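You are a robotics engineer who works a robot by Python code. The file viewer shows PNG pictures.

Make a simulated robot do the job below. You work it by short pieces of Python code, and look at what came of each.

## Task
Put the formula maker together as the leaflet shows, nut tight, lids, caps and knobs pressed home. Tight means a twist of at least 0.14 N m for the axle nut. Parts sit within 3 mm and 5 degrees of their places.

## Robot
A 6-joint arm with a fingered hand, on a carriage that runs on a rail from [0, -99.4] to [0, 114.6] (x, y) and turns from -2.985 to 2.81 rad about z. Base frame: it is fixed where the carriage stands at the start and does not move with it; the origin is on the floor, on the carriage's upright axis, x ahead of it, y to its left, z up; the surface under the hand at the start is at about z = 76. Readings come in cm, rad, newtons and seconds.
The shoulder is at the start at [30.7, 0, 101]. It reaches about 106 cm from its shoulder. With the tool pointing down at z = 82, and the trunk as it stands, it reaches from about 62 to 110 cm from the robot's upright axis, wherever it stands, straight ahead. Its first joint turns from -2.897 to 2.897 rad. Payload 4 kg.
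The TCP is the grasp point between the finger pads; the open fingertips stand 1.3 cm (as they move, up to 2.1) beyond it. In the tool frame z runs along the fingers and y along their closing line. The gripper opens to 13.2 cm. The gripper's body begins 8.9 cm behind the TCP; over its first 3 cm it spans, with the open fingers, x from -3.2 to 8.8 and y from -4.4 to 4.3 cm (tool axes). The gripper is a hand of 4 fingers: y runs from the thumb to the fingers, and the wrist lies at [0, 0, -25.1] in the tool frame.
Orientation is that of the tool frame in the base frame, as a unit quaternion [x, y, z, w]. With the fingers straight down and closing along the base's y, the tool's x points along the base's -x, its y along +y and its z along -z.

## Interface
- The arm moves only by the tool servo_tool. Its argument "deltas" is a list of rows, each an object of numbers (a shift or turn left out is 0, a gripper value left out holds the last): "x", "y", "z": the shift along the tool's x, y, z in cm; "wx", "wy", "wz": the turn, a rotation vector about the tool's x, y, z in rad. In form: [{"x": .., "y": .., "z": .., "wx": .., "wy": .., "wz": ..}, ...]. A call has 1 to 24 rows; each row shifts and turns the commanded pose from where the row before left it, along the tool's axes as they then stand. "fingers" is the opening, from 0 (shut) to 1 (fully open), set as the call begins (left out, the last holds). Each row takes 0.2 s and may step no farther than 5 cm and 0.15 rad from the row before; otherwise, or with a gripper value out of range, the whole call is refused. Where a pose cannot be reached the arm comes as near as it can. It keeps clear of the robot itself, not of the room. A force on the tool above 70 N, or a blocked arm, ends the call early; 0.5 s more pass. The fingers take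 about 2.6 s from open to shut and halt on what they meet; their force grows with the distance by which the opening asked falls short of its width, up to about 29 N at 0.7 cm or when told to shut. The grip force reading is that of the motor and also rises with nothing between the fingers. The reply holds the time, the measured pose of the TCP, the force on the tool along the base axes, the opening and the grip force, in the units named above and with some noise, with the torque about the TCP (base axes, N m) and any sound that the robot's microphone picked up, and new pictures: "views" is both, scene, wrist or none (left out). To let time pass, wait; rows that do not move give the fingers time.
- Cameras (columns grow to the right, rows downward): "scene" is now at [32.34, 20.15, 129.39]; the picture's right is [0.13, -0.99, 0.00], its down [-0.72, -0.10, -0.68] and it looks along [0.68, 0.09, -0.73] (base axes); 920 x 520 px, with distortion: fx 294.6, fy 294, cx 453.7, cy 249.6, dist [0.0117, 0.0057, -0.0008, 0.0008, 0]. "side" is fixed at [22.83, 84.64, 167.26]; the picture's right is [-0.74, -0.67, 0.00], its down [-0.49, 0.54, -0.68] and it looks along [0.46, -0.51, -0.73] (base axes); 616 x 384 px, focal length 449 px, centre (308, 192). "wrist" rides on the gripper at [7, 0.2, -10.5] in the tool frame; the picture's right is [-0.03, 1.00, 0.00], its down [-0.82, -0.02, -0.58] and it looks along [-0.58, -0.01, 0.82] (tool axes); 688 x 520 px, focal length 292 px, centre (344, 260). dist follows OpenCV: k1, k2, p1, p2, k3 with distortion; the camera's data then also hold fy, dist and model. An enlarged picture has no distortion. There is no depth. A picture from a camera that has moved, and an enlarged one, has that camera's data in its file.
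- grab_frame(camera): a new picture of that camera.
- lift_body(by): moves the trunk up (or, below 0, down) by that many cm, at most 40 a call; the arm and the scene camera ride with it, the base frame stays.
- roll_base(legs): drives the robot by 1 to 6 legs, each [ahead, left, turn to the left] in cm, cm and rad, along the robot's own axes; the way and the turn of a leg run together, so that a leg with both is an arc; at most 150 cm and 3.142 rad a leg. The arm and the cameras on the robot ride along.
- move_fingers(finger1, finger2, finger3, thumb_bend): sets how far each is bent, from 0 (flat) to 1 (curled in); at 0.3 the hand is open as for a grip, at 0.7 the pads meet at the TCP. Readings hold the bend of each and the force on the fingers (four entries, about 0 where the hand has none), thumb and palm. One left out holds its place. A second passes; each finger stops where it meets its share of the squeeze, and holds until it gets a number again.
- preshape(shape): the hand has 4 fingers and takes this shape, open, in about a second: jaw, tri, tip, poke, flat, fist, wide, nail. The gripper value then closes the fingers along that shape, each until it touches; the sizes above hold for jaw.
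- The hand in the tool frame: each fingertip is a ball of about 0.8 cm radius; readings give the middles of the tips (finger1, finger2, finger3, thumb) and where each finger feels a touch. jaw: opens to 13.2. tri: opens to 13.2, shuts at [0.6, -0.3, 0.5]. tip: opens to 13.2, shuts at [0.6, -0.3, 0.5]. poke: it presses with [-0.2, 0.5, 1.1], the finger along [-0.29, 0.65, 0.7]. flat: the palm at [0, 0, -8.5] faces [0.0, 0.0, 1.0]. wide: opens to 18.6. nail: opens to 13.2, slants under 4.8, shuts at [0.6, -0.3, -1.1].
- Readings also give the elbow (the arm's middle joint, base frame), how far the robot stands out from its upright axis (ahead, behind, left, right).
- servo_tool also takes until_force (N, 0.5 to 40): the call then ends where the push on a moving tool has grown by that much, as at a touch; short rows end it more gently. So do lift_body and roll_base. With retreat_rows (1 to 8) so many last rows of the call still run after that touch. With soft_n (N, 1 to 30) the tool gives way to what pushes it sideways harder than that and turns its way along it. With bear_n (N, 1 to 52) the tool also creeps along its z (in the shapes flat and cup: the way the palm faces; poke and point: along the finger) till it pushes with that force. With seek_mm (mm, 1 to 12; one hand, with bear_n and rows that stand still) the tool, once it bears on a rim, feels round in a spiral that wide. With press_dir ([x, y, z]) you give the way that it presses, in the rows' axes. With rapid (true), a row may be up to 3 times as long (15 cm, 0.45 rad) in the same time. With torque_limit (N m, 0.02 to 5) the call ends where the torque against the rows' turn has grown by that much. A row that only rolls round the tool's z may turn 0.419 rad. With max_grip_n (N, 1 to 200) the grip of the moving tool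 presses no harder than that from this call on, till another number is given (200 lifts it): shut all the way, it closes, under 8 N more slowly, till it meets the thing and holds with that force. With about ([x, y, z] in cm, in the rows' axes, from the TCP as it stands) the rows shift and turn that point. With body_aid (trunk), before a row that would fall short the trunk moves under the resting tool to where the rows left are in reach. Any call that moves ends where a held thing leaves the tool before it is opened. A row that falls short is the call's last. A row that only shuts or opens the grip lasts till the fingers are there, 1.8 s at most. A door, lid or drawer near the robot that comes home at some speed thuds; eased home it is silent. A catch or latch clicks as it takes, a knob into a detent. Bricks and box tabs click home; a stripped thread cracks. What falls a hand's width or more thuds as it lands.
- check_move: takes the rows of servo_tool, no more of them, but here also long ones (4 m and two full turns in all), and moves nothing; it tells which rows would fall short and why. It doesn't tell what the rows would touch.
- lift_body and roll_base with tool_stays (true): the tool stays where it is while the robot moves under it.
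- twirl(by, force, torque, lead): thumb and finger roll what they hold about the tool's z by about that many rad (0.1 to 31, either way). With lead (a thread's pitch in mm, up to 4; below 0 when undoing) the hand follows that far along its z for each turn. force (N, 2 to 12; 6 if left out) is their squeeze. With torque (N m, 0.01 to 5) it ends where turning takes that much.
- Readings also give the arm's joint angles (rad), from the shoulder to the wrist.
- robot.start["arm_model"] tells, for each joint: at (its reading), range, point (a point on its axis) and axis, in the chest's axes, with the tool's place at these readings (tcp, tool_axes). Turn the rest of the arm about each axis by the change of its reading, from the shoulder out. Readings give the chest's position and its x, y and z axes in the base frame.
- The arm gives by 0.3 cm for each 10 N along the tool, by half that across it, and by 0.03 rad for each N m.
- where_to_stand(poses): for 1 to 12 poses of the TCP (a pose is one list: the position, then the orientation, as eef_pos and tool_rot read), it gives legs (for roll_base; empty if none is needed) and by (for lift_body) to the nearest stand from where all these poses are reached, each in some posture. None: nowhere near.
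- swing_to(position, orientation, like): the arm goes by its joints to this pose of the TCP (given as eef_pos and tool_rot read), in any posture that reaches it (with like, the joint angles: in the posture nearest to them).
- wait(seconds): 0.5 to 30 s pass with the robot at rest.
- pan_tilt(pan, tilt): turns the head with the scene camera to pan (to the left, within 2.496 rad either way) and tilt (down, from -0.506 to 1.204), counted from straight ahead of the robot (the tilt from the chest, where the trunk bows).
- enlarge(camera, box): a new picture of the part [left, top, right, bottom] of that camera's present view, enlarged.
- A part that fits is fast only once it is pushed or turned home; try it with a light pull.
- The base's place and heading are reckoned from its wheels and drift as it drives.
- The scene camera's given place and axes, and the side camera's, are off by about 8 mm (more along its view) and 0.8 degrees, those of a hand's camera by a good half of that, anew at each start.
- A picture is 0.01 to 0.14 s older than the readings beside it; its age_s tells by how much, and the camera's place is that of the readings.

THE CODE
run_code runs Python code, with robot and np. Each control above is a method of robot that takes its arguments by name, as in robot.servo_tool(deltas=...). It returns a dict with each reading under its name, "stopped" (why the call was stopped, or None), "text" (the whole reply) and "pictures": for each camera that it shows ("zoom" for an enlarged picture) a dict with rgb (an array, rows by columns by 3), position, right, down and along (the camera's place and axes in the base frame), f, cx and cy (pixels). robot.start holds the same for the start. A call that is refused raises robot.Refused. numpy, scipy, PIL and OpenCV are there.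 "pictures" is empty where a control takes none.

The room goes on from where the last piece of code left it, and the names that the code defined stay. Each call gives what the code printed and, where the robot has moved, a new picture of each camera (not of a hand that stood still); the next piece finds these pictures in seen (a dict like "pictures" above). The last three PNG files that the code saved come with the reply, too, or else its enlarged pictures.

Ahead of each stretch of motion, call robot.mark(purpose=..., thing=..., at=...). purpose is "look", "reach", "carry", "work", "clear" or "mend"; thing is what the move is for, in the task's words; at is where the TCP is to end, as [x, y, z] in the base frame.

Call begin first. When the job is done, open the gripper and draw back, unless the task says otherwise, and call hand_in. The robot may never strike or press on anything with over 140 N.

Request:
begin()

```text
The code runs in /workdir/runs/start0.
clock: 0.0
eef_pos: [67.18, -32.81, 115.93]
tool_rot: [0.0, 1.0, 0.0, 0.001]
contact_force: [-0.5, -0.1, -0.2]
ft_torque: [0.0, -0.02, 0.0]
finger_gap: 13.17
grip_force: 0.1
shape: jaw
bend: [0.3, 0.3, 0.3, 0.3]
finger forces: [0.0, 0.0, 0.1, 0.0, 0.0, 0.1]
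fingertips: [[1.77, 7.44, 0.51], [-1.74, 7.47, 0.44], [-1.79, -7.5, 0.46], [1.83, -7.41, 0.47]]
joint angles: [0.73, 0.175, 0.0, 1.531, 0.0, 1.436, -2.3]
elbow: [39.18, -7.74, 142.22]
trunk travel left (down, up): [-32.5, 30.3]
robot x, y, heading: [-0.32, -0.09, 0.0]
stands out: [72.8, 30.0, 137.6, 122.4]
chest position: [30.71, 0.01, 101.05]
chest axes: [[1.0, 0.0, 0.0], [0.0, 1.0, 0.0], [0.0, 0.0, 1.0]]
head pan, tilt: [0.133, 0.819]
at 0 s; pictures: scene, wrist, side
```

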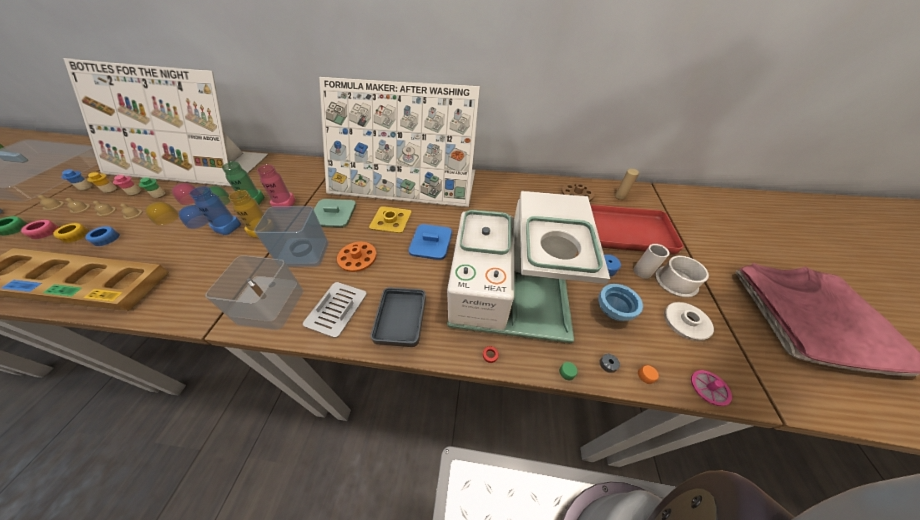

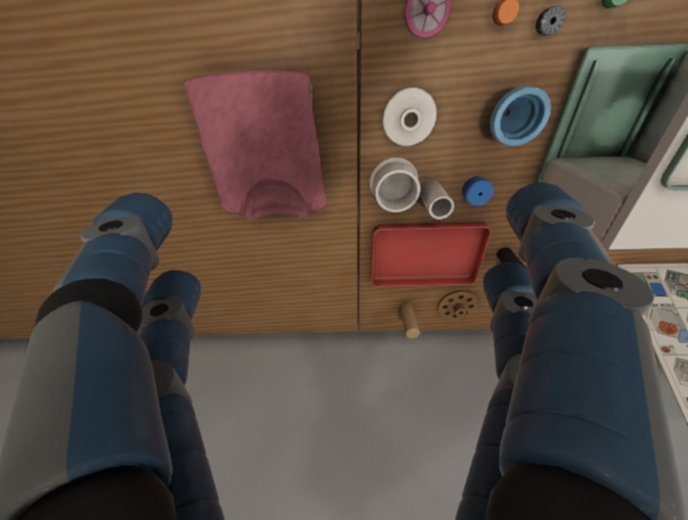

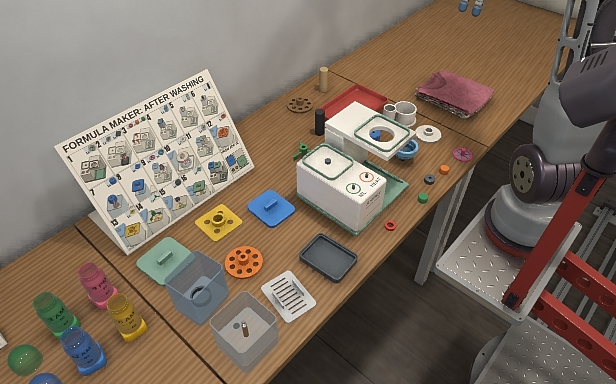

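```python
from PIL import Image
import cv2, json
print(robot.start.keys())
print(robot.start['arm_model'])
def save(p,name): Image.fromarray(p['rgb']).save(name)
r=robot.enlarge(camera='scene',box=[315,70,485,210])
print(r['pictures']['zoom']['rgb'].shape, {k:v for k,v in r['pictures']['zoom'].items() if k!='rgb'})
save(r['pictures']['zoom'],'a.png')
r=robot.enlarge(camera='side',box=[50,60,260,260])
save(r['pictures']['zoom'],'b.png')
```

```text
dict_keys(['stopped', 'text', 'clock', 'eef_pos', 'tool_rot', 'contact_force', 'ft_torque', 'finger_gap', 'grip_force', 'shape', 'bend', 'finger forces', 'fingertips', 'joint angles', 'elbow', 'trunk travel left (down, up)', 'robot x, y, heading', 'stands out', 'chest position', 'chest axes', 'head pan, tilt', 'pictures', 'arm_model'])
{'at': [0.72937, 0.17401, 0.0, 1.53048, 0.0, 1.43693, -2.30017], 'range': [[-2.86234, 2.86234], [-1.46608, 2.05949], [0.0, 0.0], [0.03491, 2.56563], [-2.86234, 2.86234], [-2.00713, 2.00713], [-3.00197, 3.00197]], 'point': [[0.0, 0.0, -16.25], [0.0, 0.0, 0.0], [1.64, -1.47, 12.53], [8.41, -7.52, 41.07], [17.7, -15.83, 43.43], [36.59, -32.71, 40.02], [36.59, -32.71, 33.02]], 'axis': [[0.0, 0.0, -1.0], [0.6665, 0.7455, 0.0], [0.0, 0.0, 0.0], [0.6665, 0.7455, 0.0], [0.7389, -0.6605, -0.1334], [0.6665, 0.7455, 0.0], [0.0, -0.0001, -1.0]], 'slides': [False, False, False, False, False, False, False], 'tcp': [36.59, -32.71, 14.88], 'tool_axes': [[-1.0, 0.0, 0.0], [0.0, 1.0, -0.0001], [0.0, -0.0001, -1.0]]}
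(518, 920, 3) {'position': array([ 32.34,  20.15, 129.39]), 'right': array([ 0.132 , -0.9913,  0.    ]), 'down': array([-0.7234, -0.0963, -0.6836]), 'along': array([ 0.6777,  0.0902, -0.7298]), 'f': 1095.2, 'cx': 659.1, 'cy': 664.4, 'age_s': 0.043}
at 0 s; pictures: a.png, b.png
```

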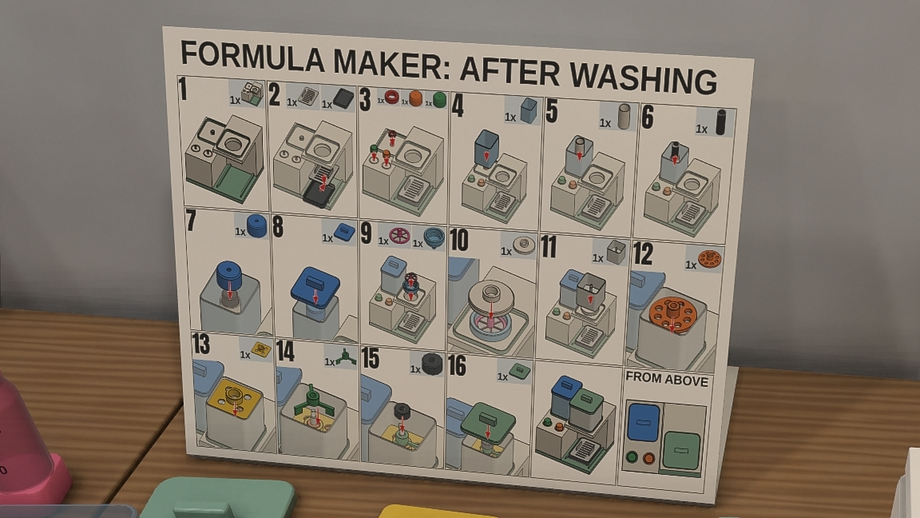

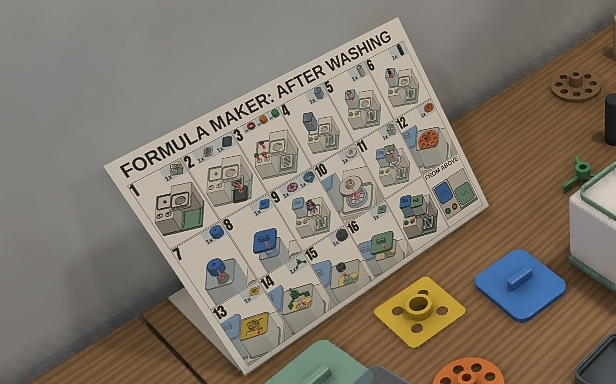

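```python
def Z(cam,box,name=None):
    r=robot.enlarge(camera=cam,box=list(box)); p=r['pictures']['zoom']
    if name: save(p,name)
    return p
Z('scene',[320,88,402,134],'a.png')
Z('scene',[396,90,480,138],'b.png')
Z('scene',[322,124,404,170],'c.png')
```

```text
at 0 s; pictures: a.png, b.png, c.png
```

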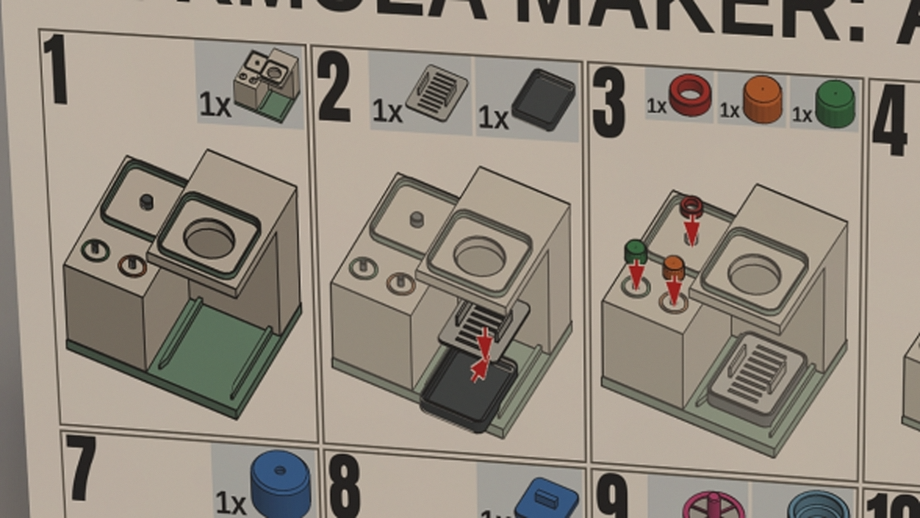

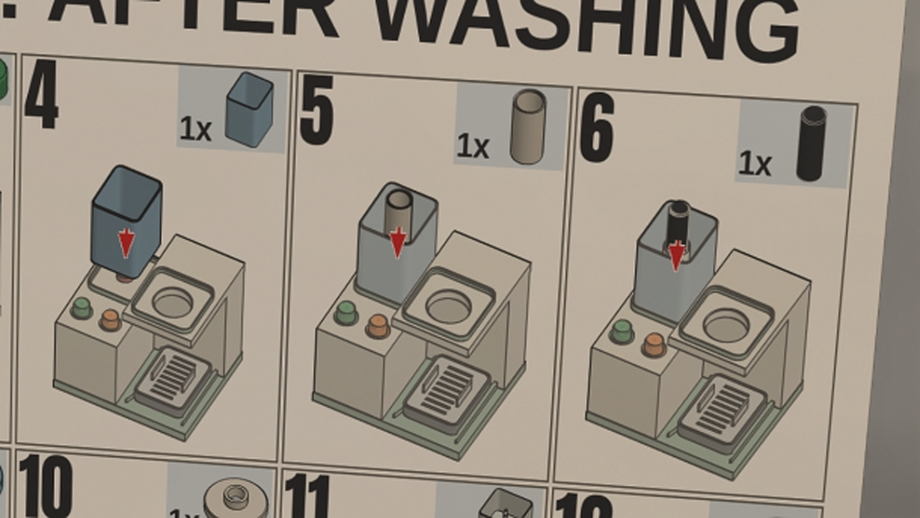

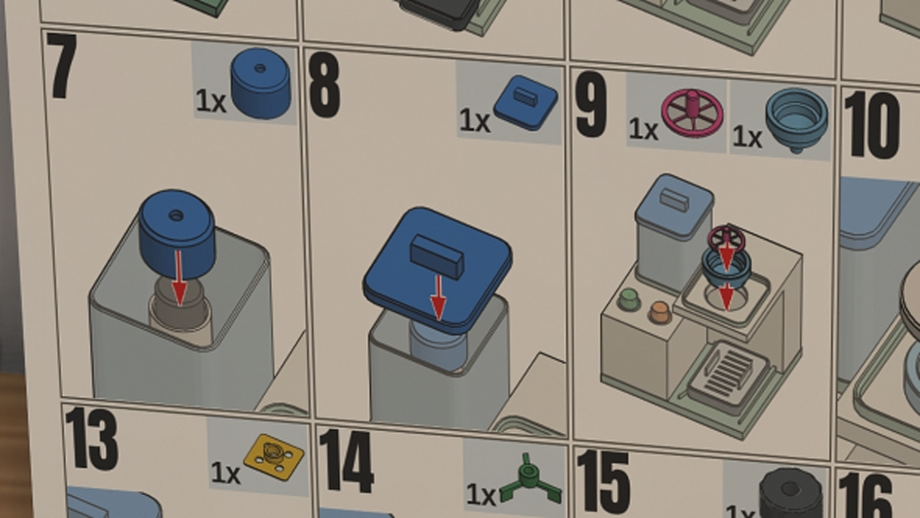

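```python
Z('scene',[394,128,478,174],'a.png')
Z('scene',[322,158,404,204],'b.png')
Z('scene',[392,162,476,208],'c.png')
```

```text
at 0 s; pictures: a.png, b.png, c.png
```

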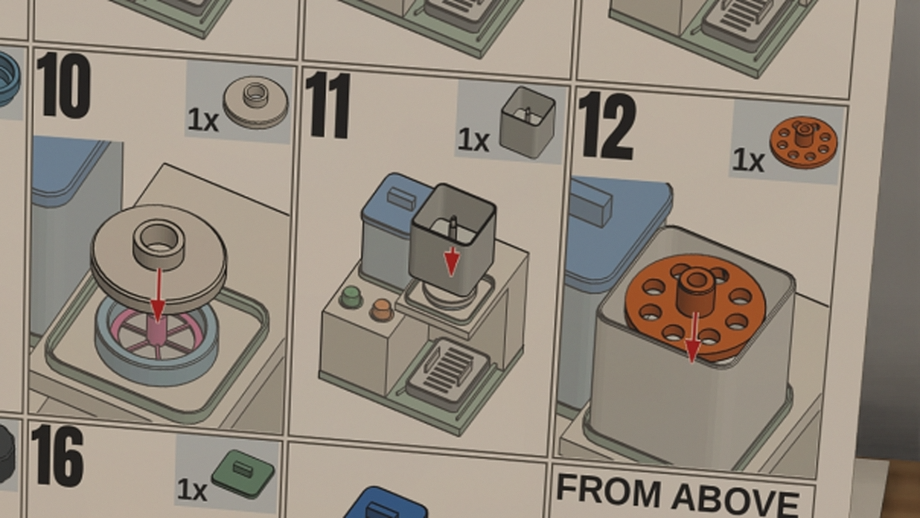

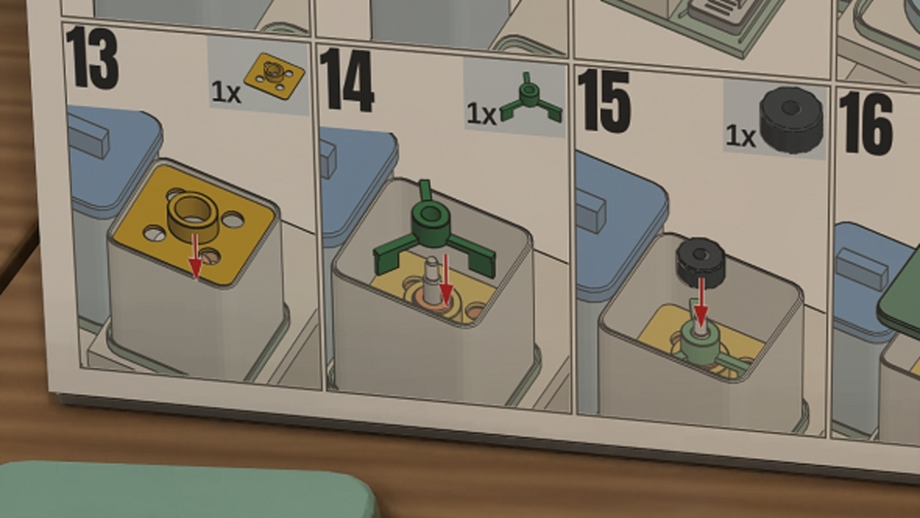

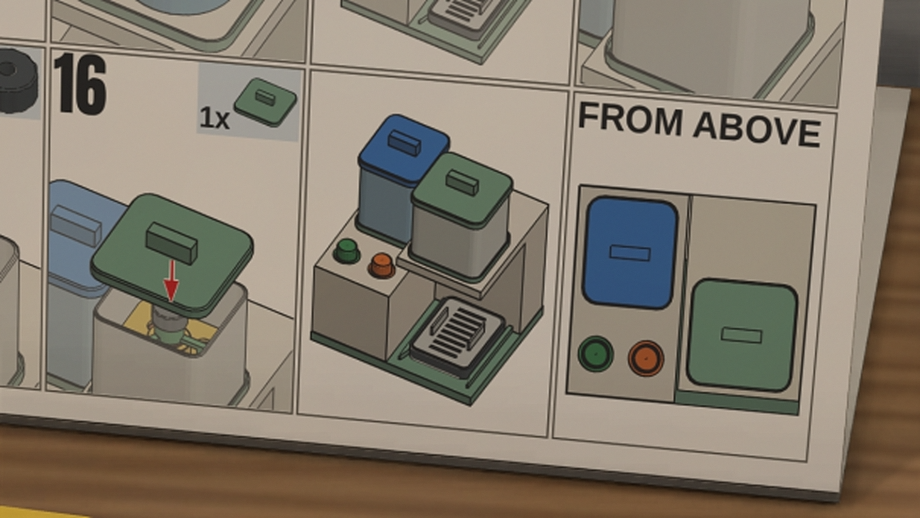

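```python
Z('scene',[190,180,460,350],'a.png')
Z('scene',[430,170,650,350],'b.png')
Z('scene',[540,160,780,410],'c.png')
```

```text
at 0 s; pictures: a.png, b.png, c.png
```

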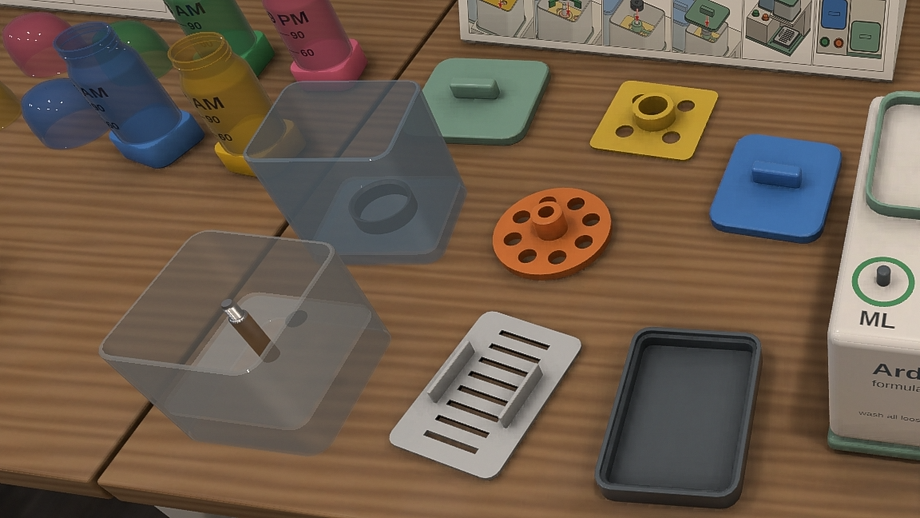

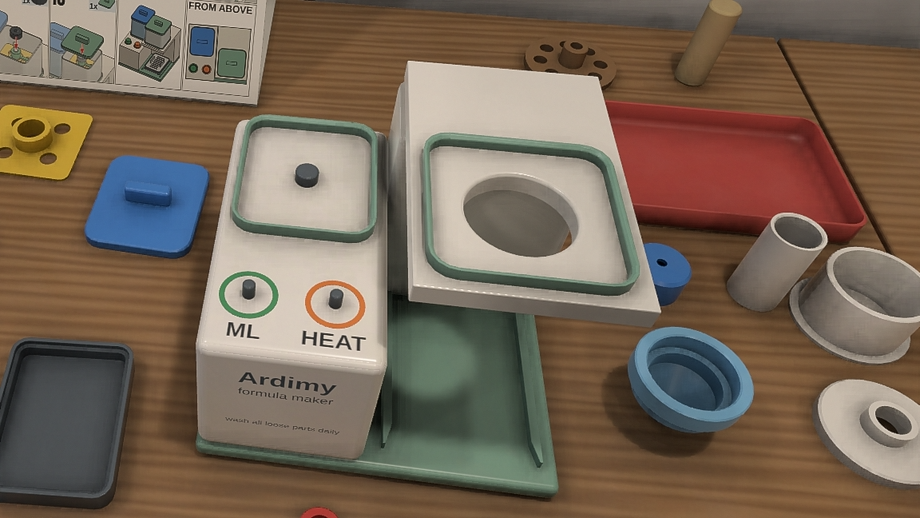

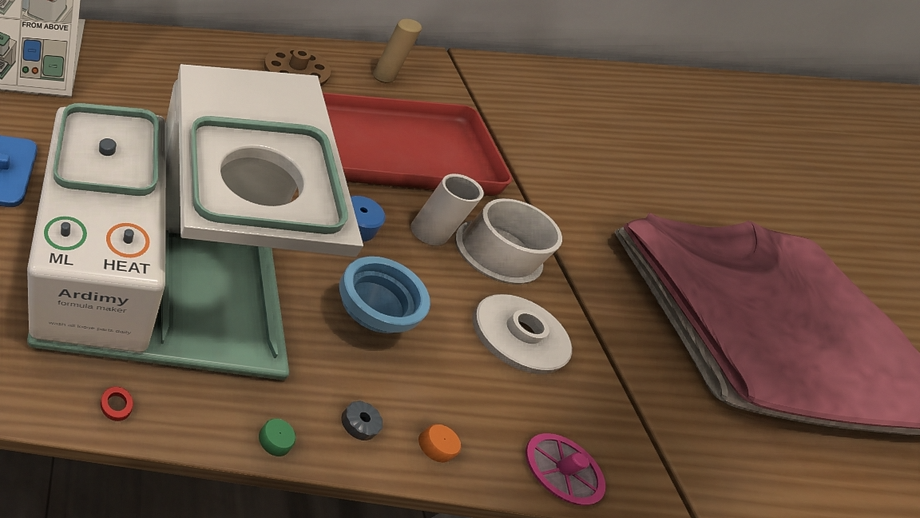

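```python
Z('side',[130,180,370,380],'a.png')
Z('side',[280,100,440,240],'b.png')
Z('side',[280,55,490,210],'c.png')
```

```text
at 0 s; pictures: a.png, b.png, c.png
```

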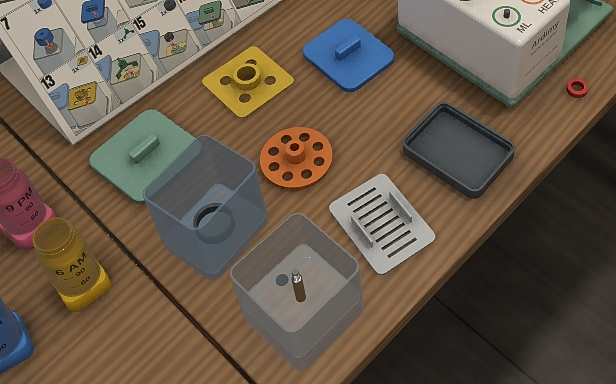

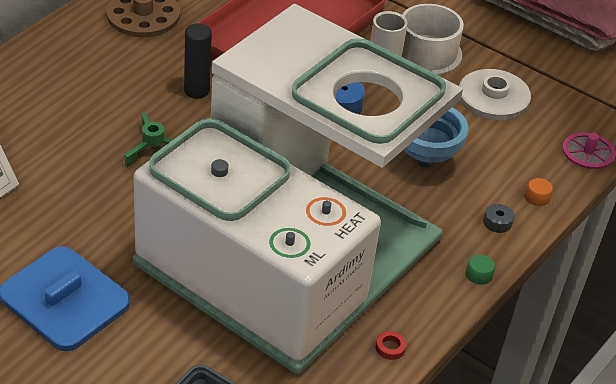

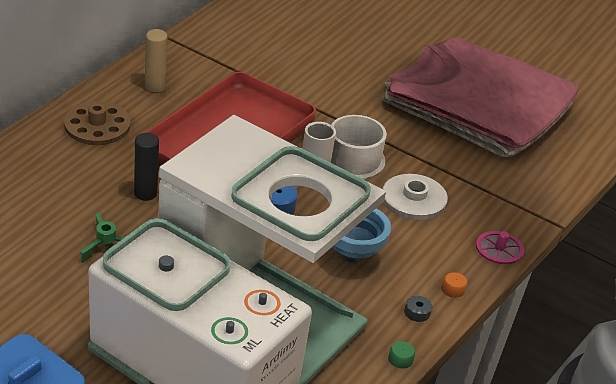

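```python
import time, pickle
from scipy.spatial.transform import Rotation as Rot
from scipy.optimize import least_squares
np.set_printoptions(precision=3,suppress=True,linewidth=150)
for k,p in robot.start['pictures'].items(): print(k,{a:b for a,b in p.items() if a!='rgb'})
def camR(p): 
    M=np.array([p['right'],p['down'],p['along']],float).T
    U,S,Vt=np.linalg.svd(M); return U@Vt
def ray(p,uv):
    uv=np.asarray(uv,float)
    if 'dist' in p and p['dist'] is not None:
        K=np.array([[p['f'],0,p['cx']],[0,p.get('fy',p['f']),p['cy']],[0,0,1]])
        n=cv2.undistortPoints(uv.reshape(1,1,2),K,np.array(p['dist'],float)).ravel()
    else: n=np.array([(uv[0]-p['cx'])/p['f'],(uv[1]-p['cy'])/p['f']])
    d=camR(p)@np.array([n[0],n[1],1.]); return np.array(p['position'],float),d/np.linalg.norm(d)
def onz(p,uv,z):
    o,d=ray(p,uv); return o+d*(z-o[2])/d[2]
def proj(p,X):
    X=np.asarray(X,float); c=(X-np.array(p['position']))@camR(p)
    x=c[...,0]/c[...,2]; y=c[...,1]/c[...,2]
    if 'dist' in p and p['dist'] is not None:
        k1,k2,p1,p2,k3=p['dist']; r2=x*x+y*y; s=1+k1*r2+k2*r2*r2+k3*r2**3
        x,y=x*s+2*p1*x*y+p2*(r2+2*x*x), y*s+p1*(r2+2*y*y)+2*p2*x*y
    return np.stack([p['f']*x+p['cx'],p.get('fy',p['f'])*y+p['cy']],-1)
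def tri(*obs):
    A=np.zeros((3,3));b=np.zeros(3);rs=[]
    for p,uv in obs:
        o,d=ray(p,uv);P=np.eye(3)-np.outer(d,d);A+=P;b+=P@o;rs.append((o,P))
    X=np.linalg.solve(A,b); return X,[round(float(np.linalg.norm(P@(X-o))),2) for o,P in rs]
S0=robot.start['pictures']['scene'];D0=robot.start['pictures']['side'];W0=robot.start['pictures']['wrist']
for n,a,b in [('red',(490.5,354),(391,225.5)),('green',(569,369),(423.5,196)),('orange',(649.5,372),(444.5,168)),('nut',(610,360),(429.5,177)),('spigot',(486,229.5),(328,159.5)),('MLpin',(466,269),(352.5,185)),('wheel',(355,249),(243,257)),('axle',(250,281),(245,323)),('bluelid',(429,236),(270,204)),('yellow',(390,214),(218,219))]:
    print(n,*tri((S0,a),(D0,b)))
```

```text
scene {'position': array([ 32.34,  20.15, 129.39]), 'right': array([ 0.132, -0.991,  0.   ]), 'down': array([-0.723, -0.096, -0.684]), 'along': array([ 0.678,  0.09 , -0.73 ]), 'f': 294.6, 'cx': 453.7, 'cy': 249.6, 'fy': 294.0, 'dist': array([ 0.012,  0.006, -0.001,  0.001,  0.   ]), 'model': 'radial', 'age_s': 0.043}
wrist {'position': array([ 60.25, -32.48, 126.43]), 'right': array([ 0.025,  1.   , -0.001]), 'down': array([ 0.816, -0.02 ,  0.579]), 'along': array([ 0.578, -0.015, -0.816]), 'f': 291.5, 'cx': 344.0, 'cy': 260.0, 'age_s': 0.026}
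side {'position': array([ 22.83,  84.64, 167.26]), 'right': array([-0.741, -0.671,  0.   ]), 'down': array([-0.491,  0.541, -0.683]), 'along': array([ 0.459, -0.506, -0.731]), 'f': 449.3, 'cx': 308.0, 'cy': 192.0, 'age_s': 0.091}
red [55.823 16.526 77.018] [0.08, 0.08]
green [54.705  3.029 77.981] [0.07, 0.07]
orange [ 56.223 -10.613  77.713] [0.09, 0.09]
nut [57.367 -4.343 77.929] [0.1, 0.1]
spigot [75.081 19.466 90.032] [0.01, 0.01]
MLpin [64.912 22.29  89.864] [0.13, 0.13]
wheel [75.842 49.329 79.   ] [0.32, 0.32]
axle [60.179 62.13  85.083] [0.26, 0.26]
bluelid [83.119 33.098 78.593] [0.11, 0.11]
yellow [90.109 45.209 78.072] [0.45, 0.45]
at 0 s; pictures: none, as the robot has not moved
```

```python
SZ={'scene':(920,520),'side':(616,384),'wrist':(688,520)}
def hires(cam,box,k=6.0):
    W,H=SZ[cam]; tw,th=W/k,H/k
    l,t,r_,b=box
    nx=max(1,int(np.ceil((r_-l-tw*0.1)/(tw*0.9)))); ny=max(1,int(np.ceil((b-t-th*0.1)/(th*0.9))))
    xs=np.linspace(l,r_-tw,nx) if nx>1 else [(l+r_-tw)/2]
    ys=np.linspace(t,b-th,ny) if ny>1 else [(t+b-th)/2]
    tiles=[]
    for y in ys:
        for x in xs:
            x=min(max(x,0),W-tw); y=min(max(y,0),H-th)
            tiles.append(Z(cam,[float(x),float(y),float(x+tw),float(y+th)]))
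    return tiles
t0=time.time()
T=hires('scene',[430,170,650,350])
print(time.time()-t0,len(T))
for p in T: print(p['rgb'].shape,p['f'],p['cx'],p['cy'],p['position'],p['along'])
T2=hires('wrist',[380,0,600,120])
for p in T2: print(p['rgb'].shape,p['f'],p['cx'],p['cy'],p['position'],p['along'])
r=robot.grab_frame(camera='wrist'); print(r['text']); print(r.keys())
save(T[3],'a.png'); save(T2[0],'b.png')
```

```text
3.2667524814605713 6
(518, 920, 3) 1755.7 145.8 474.8 [ 32.34  20.15 129.39] [ 0.678  0.09  -0.73 ]
(518, 920, 3) 1757.4 -249.0 474.7 [ 32.34  20.15 129.39] [ 0.678  0.09  -0.73 ]
(518, 920, 3) 1757.4 145.5 196.6 [ 32.34  20.15 129.39] [ 0.678  0.09  -0.73 ]
(518, 920, 3) 1757.4 -249.3 196.6 [ 32.34  20.15 129.39] [ 0.678  0.09  -0.73 ]
(518, 920, 3) 1755.7 145.8 -82.0 [ 32.34  20.15 129.39] [ 0.678  0.09  -0.73 ]
(518, 920, 3) 1757.4 -249.0 -82.0 [ 32.34  20.15 129.39] [ 0.678  0.09  -0.73 ]
(520, 688, 3) 1748.2 -215.9 1559.4 [ 60.25 -32.48 126.43] [ 0.578 -0.015 -0.816]
(520, 688, 3) 1748.2 -531.7 1559.4 [ 60.25 -32.48 126.43] [ 0.578 -0.015 -0.816]
(520, 688, 3) 1748.2 -847.4 1559.4 [ 60.25 -32.48 126.43] [ 0.578 -0.015 -0.816]
(520, 688, 3) 1748.2 -215.9 1359.7 [ 60.25 -32.48 126.43] [ 0.578 -0.015 -0.816]
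(520, 688, 3) 1748.2 -531.7 1359.7 [ 60.25 -32.48 126.43] [ 0.578 -0.015 -0.816]
(520, 688, 3) 1748.2 -847.4 1359.7 [ 60.25 -32.48 126.43] [ 0.578 -0.015 -0.816]
taken
dict_keys(['stopped', 'text', 'taken', 'pictures'])
at 0 s; pictures: a.png, b.png
```

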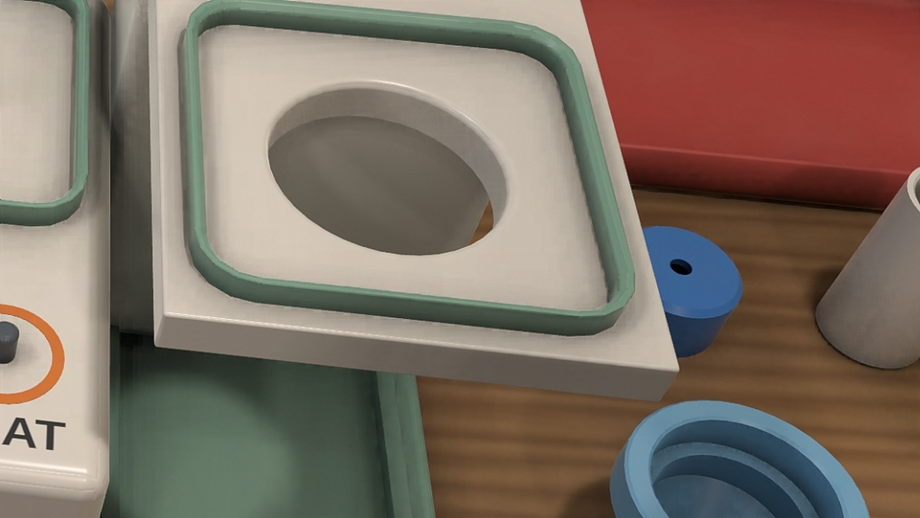

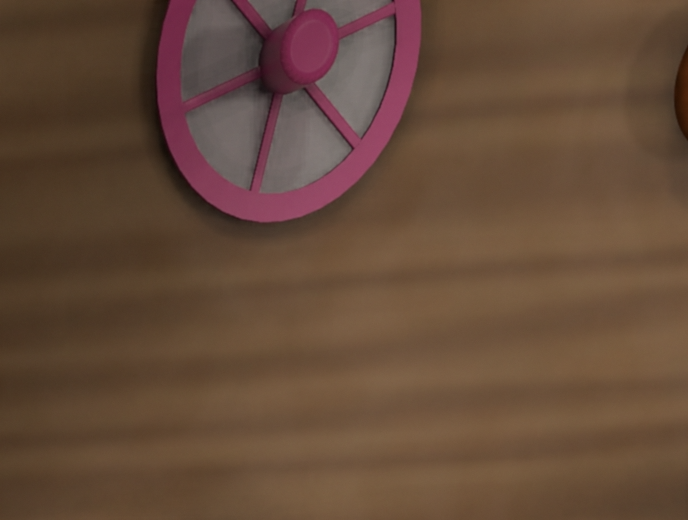

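```python
def stitch(tiles):
    f=float(np.median([p['f'] for p in tiles]))
    ext=np.array([[(-p['cx'])/p['f'],(-p['cy'])/p['f'],(p['rgb'].shape[1]-p['cx'])/p['f'],(p['rgb'].shape[0]-p['cy'])/p['f']] for p in tiles])
    x0,y0=ext[:,:2].min(0); x1,y1=ext[:,2:].max(0)
    W=int(np.ceil((x1-x0)*f)); H=int(np.ceil((y1-y0)*f)); cx=-x0*f; cy=-y0*f
    acc=np.zeros((H,W,3),np.float32); wt=np.zeros((H,W),np.float32)
    for p in tiles:
        s=f/p['f']; h,w=p['rgb'].shape[:2]
        tx=cx-s*p['cx']+0.5*s-0.5; ty=cy-s*p['cy']+0.5*s-0.5
        ox=max(0,int(tx)-2); oy=max(0,int(ty)-2); ww=min(W-ox,int(w*s)+6); hh=min(H-oy,int(h*s)+6)
        M=np.array([[s,0,tx-ox],[0,s,ty-oy]])
        wg=np.minimum(np.minimum(np.arange(w),np.arange(w)[::-1])[None,:],np.minimum(np.arange(h),np.arange(h)[::-1])[:,None]).astype(np.float32)
        wg=np.minimum(wg,30)**2+1e-3
        a=cv2.warpAffine(p['rgb'].astype(np.float32),M,(ww,hh),flags=cv2.INTER_LINEAR,borderMode=cv2.BORDER_REPLICATE)
        g=cv2.warpAffine(wg,M,(ww,hh),flags=cv2.INTER_LINEAR)
        acc[oy:oy+hh,ox:ox+ww]+=a*g[...,None]; wt[oy:oy+hh,ox:ox+ww]+=g
    im=(acc/np.maximum(wt,1e-6)[...,None]).clip(0,255).astype(np.uint8)
    q={k:np.mean([p[k] for p in tiles],0) for k in ('position','right','down','along')}
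    q.update(rgb=im,f=f,cx=cx-0.5,cy=cy-0.5)   # index coordinates
    return q
PIC={}
def mosaic(name,cam,box,k=6.0,state=None):
    q=stitch(hires(cam,box,k)); q['cam']=cam; q['name']=name; q['state']=state; PIC[name]=q
    pickle.dump(q,open(name+'.pk','wb')); return q
t0=time.time()
st0={k:v for k,v in robot.start.items() if k not in('pictures','text')}
mosaic('S0','scene',[195,160,750,415],state=st0)
print(time.time()-t0)
mosaic('D0','side',[125,55,490,384],state=st0)
print(time.time()-t0)
mosaic('W0','wrist',[350,0,688,350],state=st0)
print(time.time()-t0,[(k,v['rgb'].shape) for k,v in PIC.items()])
```

```text
9.480618715286255
16.172895193099976
23.413252353668213 [('S0', (1521, 3290, 3)), ('D0', (1974, 2190, 3)), ('W0', (2100, 2028, 3))]
at 0 s; pictures: 086_zoom.png, 087_zoom.png, 088_zoom.png
```

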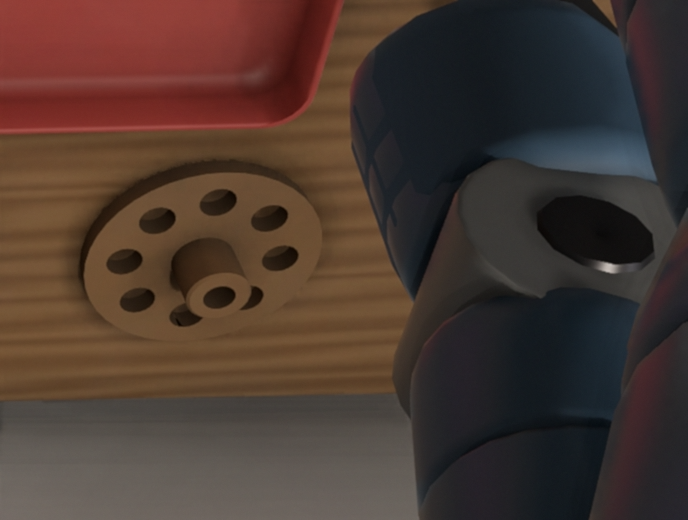

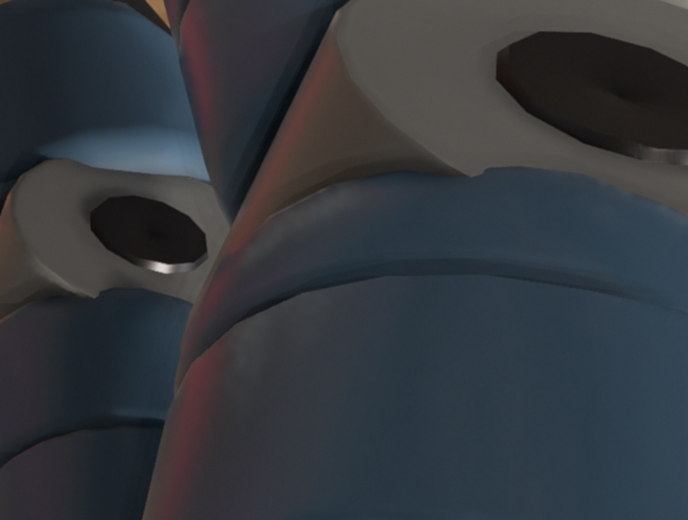

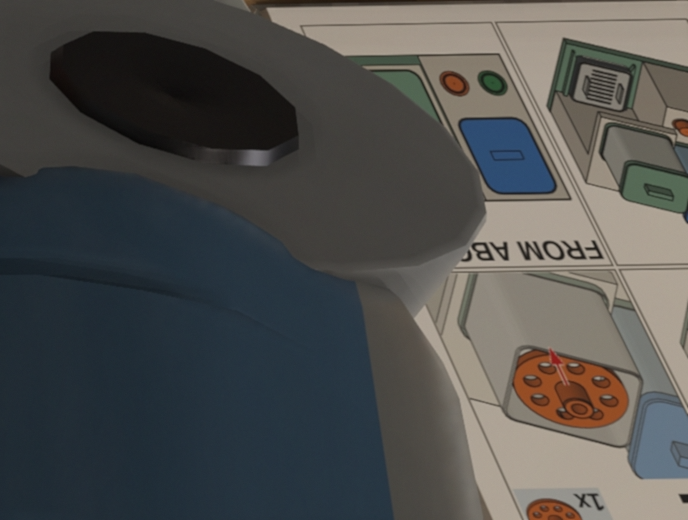

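```python
CAL={'scene':np.zeros(6),'side':np.zeros(6),'wrist':np.zeros(6)}
def corr(p,d=None):
    if d is None: d=CAL[p.get('calkey',p['cam'])]
    R0=camR(p); R1=R0@Rot.from_rotvec(d[3:]).as_matrix()
    q=dict(p); q['position']=np.array(p['position'])+R0@d[:3]; q['right'],q['down'],q['along']=R1.T
    return q
def P(n): return corr(PIC[n]) if isinstance(n,str) else n
def ortho(n,c,half,z,px=460,grid=1.0,curves=()):
    p=P(n); s=2*half/px
    ii,jj=np.mgrid[0:px,0:px]
    X=np.stack([c[0]+half-(ii+.5)*s,c[1]+half-(jj+.5)*s,np.full(ii.shape,z,float)],-1)
    uv=proj(p,X).astype(np.float32)
    src=p['rgb']
    im=cv2.remap(src,uv[...,0],uv[...,1],cv2.INTER_LINEAR)
    im=np.ascontiguousarray(im)
    if grid:
        lab=max(1,int(round(half/4/grid)))
        for gx in np.arange(np.ceil((c[0]-half)/grid),(c[0]+half)/grid):
            i=int((c[0]+half-gx*grid)/s)
            for gy in np.arange(np.ceil((c[1]-half)/grid),(c[1]+half)/grid):
                j=int((c[1]+half-gy*grid)/s); cv2.circle(im,(j,i),0 if (gx%lab or gy%lab) else 1,(0,255,255),-1)
            if gx%lab==0: cv2.putText(im,'%g'%(gx*grid),(1,i+4),0,0.38,(255,255,0),1,cv2.LINE_AA)
        for gy in np.arange(np.ceil((c[1]-half)/grid),(c[1]+half)/grid):
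            if gy%lab==0: cv2.putText(im,'%g'%(gy*grid),(int((c[1]+half-gy*grid)/s)-8,10),0,0.38,(255,255,0),1,cv2.LINE_AA)
    return im
def crop(n,X,half,px=460,curves=(),pts=(),ticks=True,gain=1.0):
    p=P(n); X=np.array(X,float)
    if len(X)==3:
        uv=proj(p,X); h=half*p['f']/((X-p['position'])@camR(p)[:,2])
    else: uv=X; h=half
    s=px/(2*h); M=np.array([[s,0,px/2-s*uv[0]],[0,s,px/2-s*uv[1]]])
    src=p['rgb']
    if s<0.6: src=cv2.GaussianBlur(src,(0,0),0.35/s)
    im=cv2.warpAffine(src,M,(px,px),flags=cv2.INTER_CUBIC)
    if gain!=1: im=(255*(im/255.)**(1/gain)).astype(np.uint8)
    im=np.ascontiguousarray(im)
    cols=[(255,0,0),(0,255,0),(0,255,255),(255,0,255),(255,255,0),(60,120,255)]
    for i,C in enumerate(curves):
        q=proj(p,C)*s+M[:,2]
        for a in q: 
            if np.all(np.abs(a)<5000): cv2.circle(im,(int(a[0]*16),int(a[1]*16)),10,cols[i%6],-1,cv2.LINE_AA,4)
    for a in pts:
        a=np.array(a)*s+M[:,2]; cv2.circle(im,(int(a[0]*16),int(a[1]*16)),14,(255,255,255),-1,cv2.LINE_AA,4)
    if ticks:
        st=min([v for v in (5,10,20,25,50,100,200,500) if v*s>45])
        for u in np.arange(np.ceil((uv[0]-h)/st)*st,uv[0]+h,st):
            x=int(round(u*s+M[0,2])); cv2.line(im,(x,0),(x,6),(255,255,0),1); cv2.putText(im,'%d'%u,(x-14,17),0,0.35,(255,255,0),1,cv2.LINE_AA)
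        for v in np.arange(np.ceil((uv[1]-h)/st)*st,uv[1]+h,st):
            y=int(round(v*s+M[1,2])); cv2.line(im,(0,y),(6,y),(255,255,0),1); cv2.putText(im,'%d'%v,(8,y+4),0,0.35,(255,255,0),1,cv2.LINE_AA)
    return im
def show(ims,name='a.png',cols=None):
    cols=cols or len(ims); ims=list(ims)
    while len(ims)%cols: ims.append(np.zeros_like(ims[0]))
    Image.fromarray(np.vstack([np.hstack(ims[i:i+cols]) for i in range(0,len(ims),cols)])).save(name)
show([ortho(n,(72,13),14,89,px=640) for n in ('S0','D0')],'a.png')
show([ortho(n,(68,-12),17,78,px=500) for n in ('S0','D0','W0')],'b.png')
show([ortho(n,(76,48),23,77,px=700) for n in ('S0','D0')],'c.png')
```

```text
at 0 s; pictures: a.png, b.png, c.png
```

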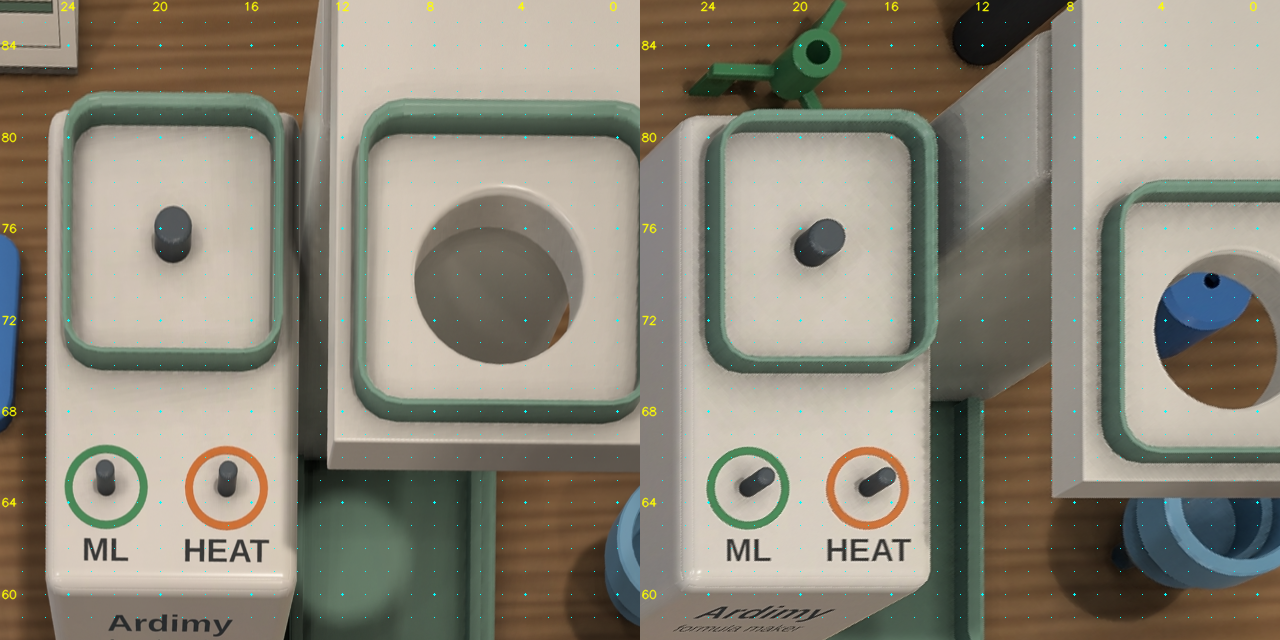

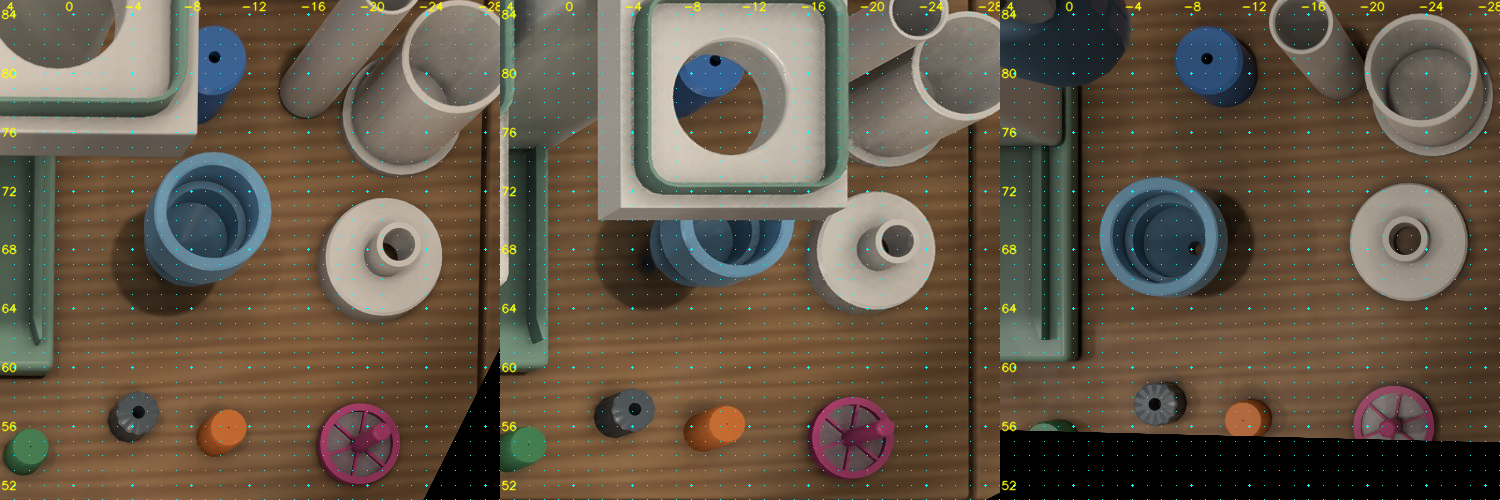

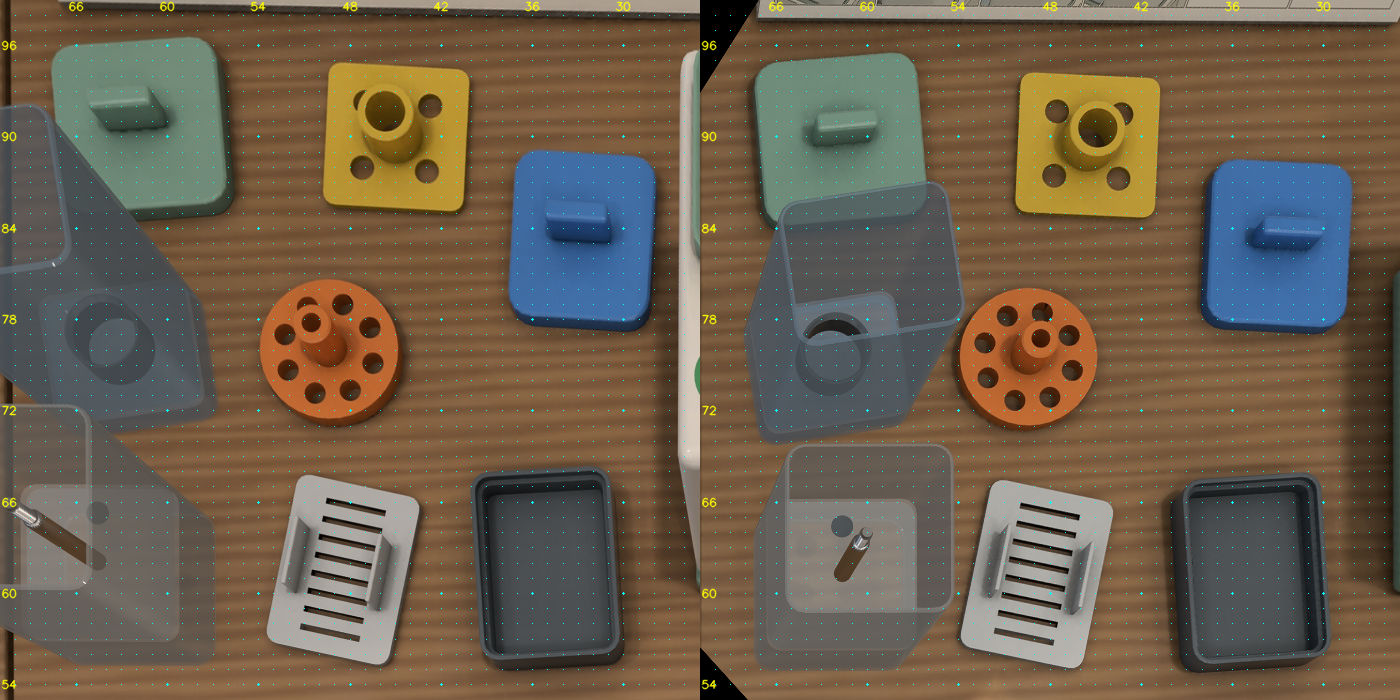

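```python
from scipy.ndimage import map_coordinates, gaussian_filter1d
def o2uv(n,c,half,z,px,ji):
    s=2*half/px; return proj(P(n),[c[0]+half-(ji[1]+.5)*s,c[1]+half-(ji[0]+.5)*s,z])
A_=((72,13),14,89,640);B_=((68,-12),17,78,500);C_=((76,48),23,77,700)
pk={'nut':(B_,{'S0':(138.5,412),'D0':(135,409),'W0':(154.5,404)}),'cap':(B_,{'S0':(214.5,57.5),'D0':(215.5,60),'W0':(207,59)}),
'cover':(B_,{'S0':(398,244),'D0':(397.5,241),'W0':(406.5,239)}),'oknob':(B_,{'S0':(229,427),'D0':(227,424),'W0':(244,420)}),
'pink':(B_,{'S0':(381,432),'D0':(383,430),'W0':(388,428)}),'funnel':(B_,{'S0':(213,212),'W0':(158,237)}),'gknob':(B_,{'S0':(30,447),'D0':(27,445)}),
'ML':(A_,{'S0':(106,487),'D0':(107.5,488)}),'HEAT':(A_,{'S0':(226.5,488),'D0':(227.5,488)}),'spig':(A_,{'S0':(173,224),'D0':(186.5,237)}),'hole':(A_,{'S0':(499,277),'D0':(595,328)}),
'wheel':(C_,{'S0':(311,323),'D0':(340,338.5)}),'yhub':(C_,{'S0':(385,110),'D0':(397.5,127.5)}),'yh1':(C_,{'S0':(362,167.5),'D0':(354,176)}),'yh2':(C_,{'S0':(427,171),'D0':(418.5,178.5)})}
PTS={k:{n:o2uv(n,*o,ji) for n,ji in d.items()} for k,(o,d) in pk.items()}
SIG={'scene':np.array([.46,.46,.9,.008,.008,.008]),'side':np.array([.46,.46,.9,.008,.008,.008]),'wrist':np.array([.27,.27,.5,.005,.005,.005])}
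names=list(PTS); X0=np.array([tri(*[(P(n),uv) for n,uv in PTS[k].items()])[0] for k in names])
def res(v):
    cal=dict(zip(('scene','side','wrist'),v[:18].reshape(3,6))); X=v[18:].reshape(-1,3); out=[cal[c]/SIG[c] for c in cal]
    pp={n:corr(PIC[n],cal[PIC[n]['cam']]) for n in ('S0','D0','W0')}
    for k,x in zip(names,X):
        for n,uv in PTS[k].items(): out.append((proj(pp[n],x)-uv)/2)
    return np.concatenate(out)
s=least_squares(res,np.r_[np.zeros(18),X0.ravel()])
for c,d in zip(('scene','side','wrist'),s.x[:18].reshape(3,6)): CAL[c]=d.copy(); print(c,d)
XP=dict(zip(names,s.x[18:].reshape(-1,3)))
for k in XP: print(k,XP[k])
print(np.abs(s.fun[18:]).max()*2)
show([crop(n,X,h,px=400) for X,h in (((68,-7,79),6),((67,-20,77),6),((79,-18,80),8)) for n in ('S0','D0','W0')],'a.png',3)
```

```text
scene [ 0.091 -0.338 -0.032 -0.006 -0.001 -0.003]
side [ 0.117  0.14  -0.273  0.003 -0.002  0.006]
wrist [ 0.008 -0.057  0.143  0.    -0.001  0.001]
nut [57.506 -5.107 77.043]
cap [80.745 -9.435 78.421]
cover [ 68.808 -22.637  77.577]
oknob [ 56.411 -11.333  77.16 ]
pink [ 55.873 -21.418  77.731]
funnel [68.265 -7.734 81.312]
gknob [54.985  2.491 77.223]
ML [64.684 22.283 89.063]
HEAT [64.679 17.008 89.042]
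spig [75.196 19.41  89.907]
hole [67.864  7.307 95.019]
wheel [75.924 49.359 78.884]
yhub [90.344 45.138 77.947]
yh1 [88.245 47.386 76.447]
yh2 [88.073 43.096 76.421]
1.6143626352089768
at 0 s; pictures: a.png
```

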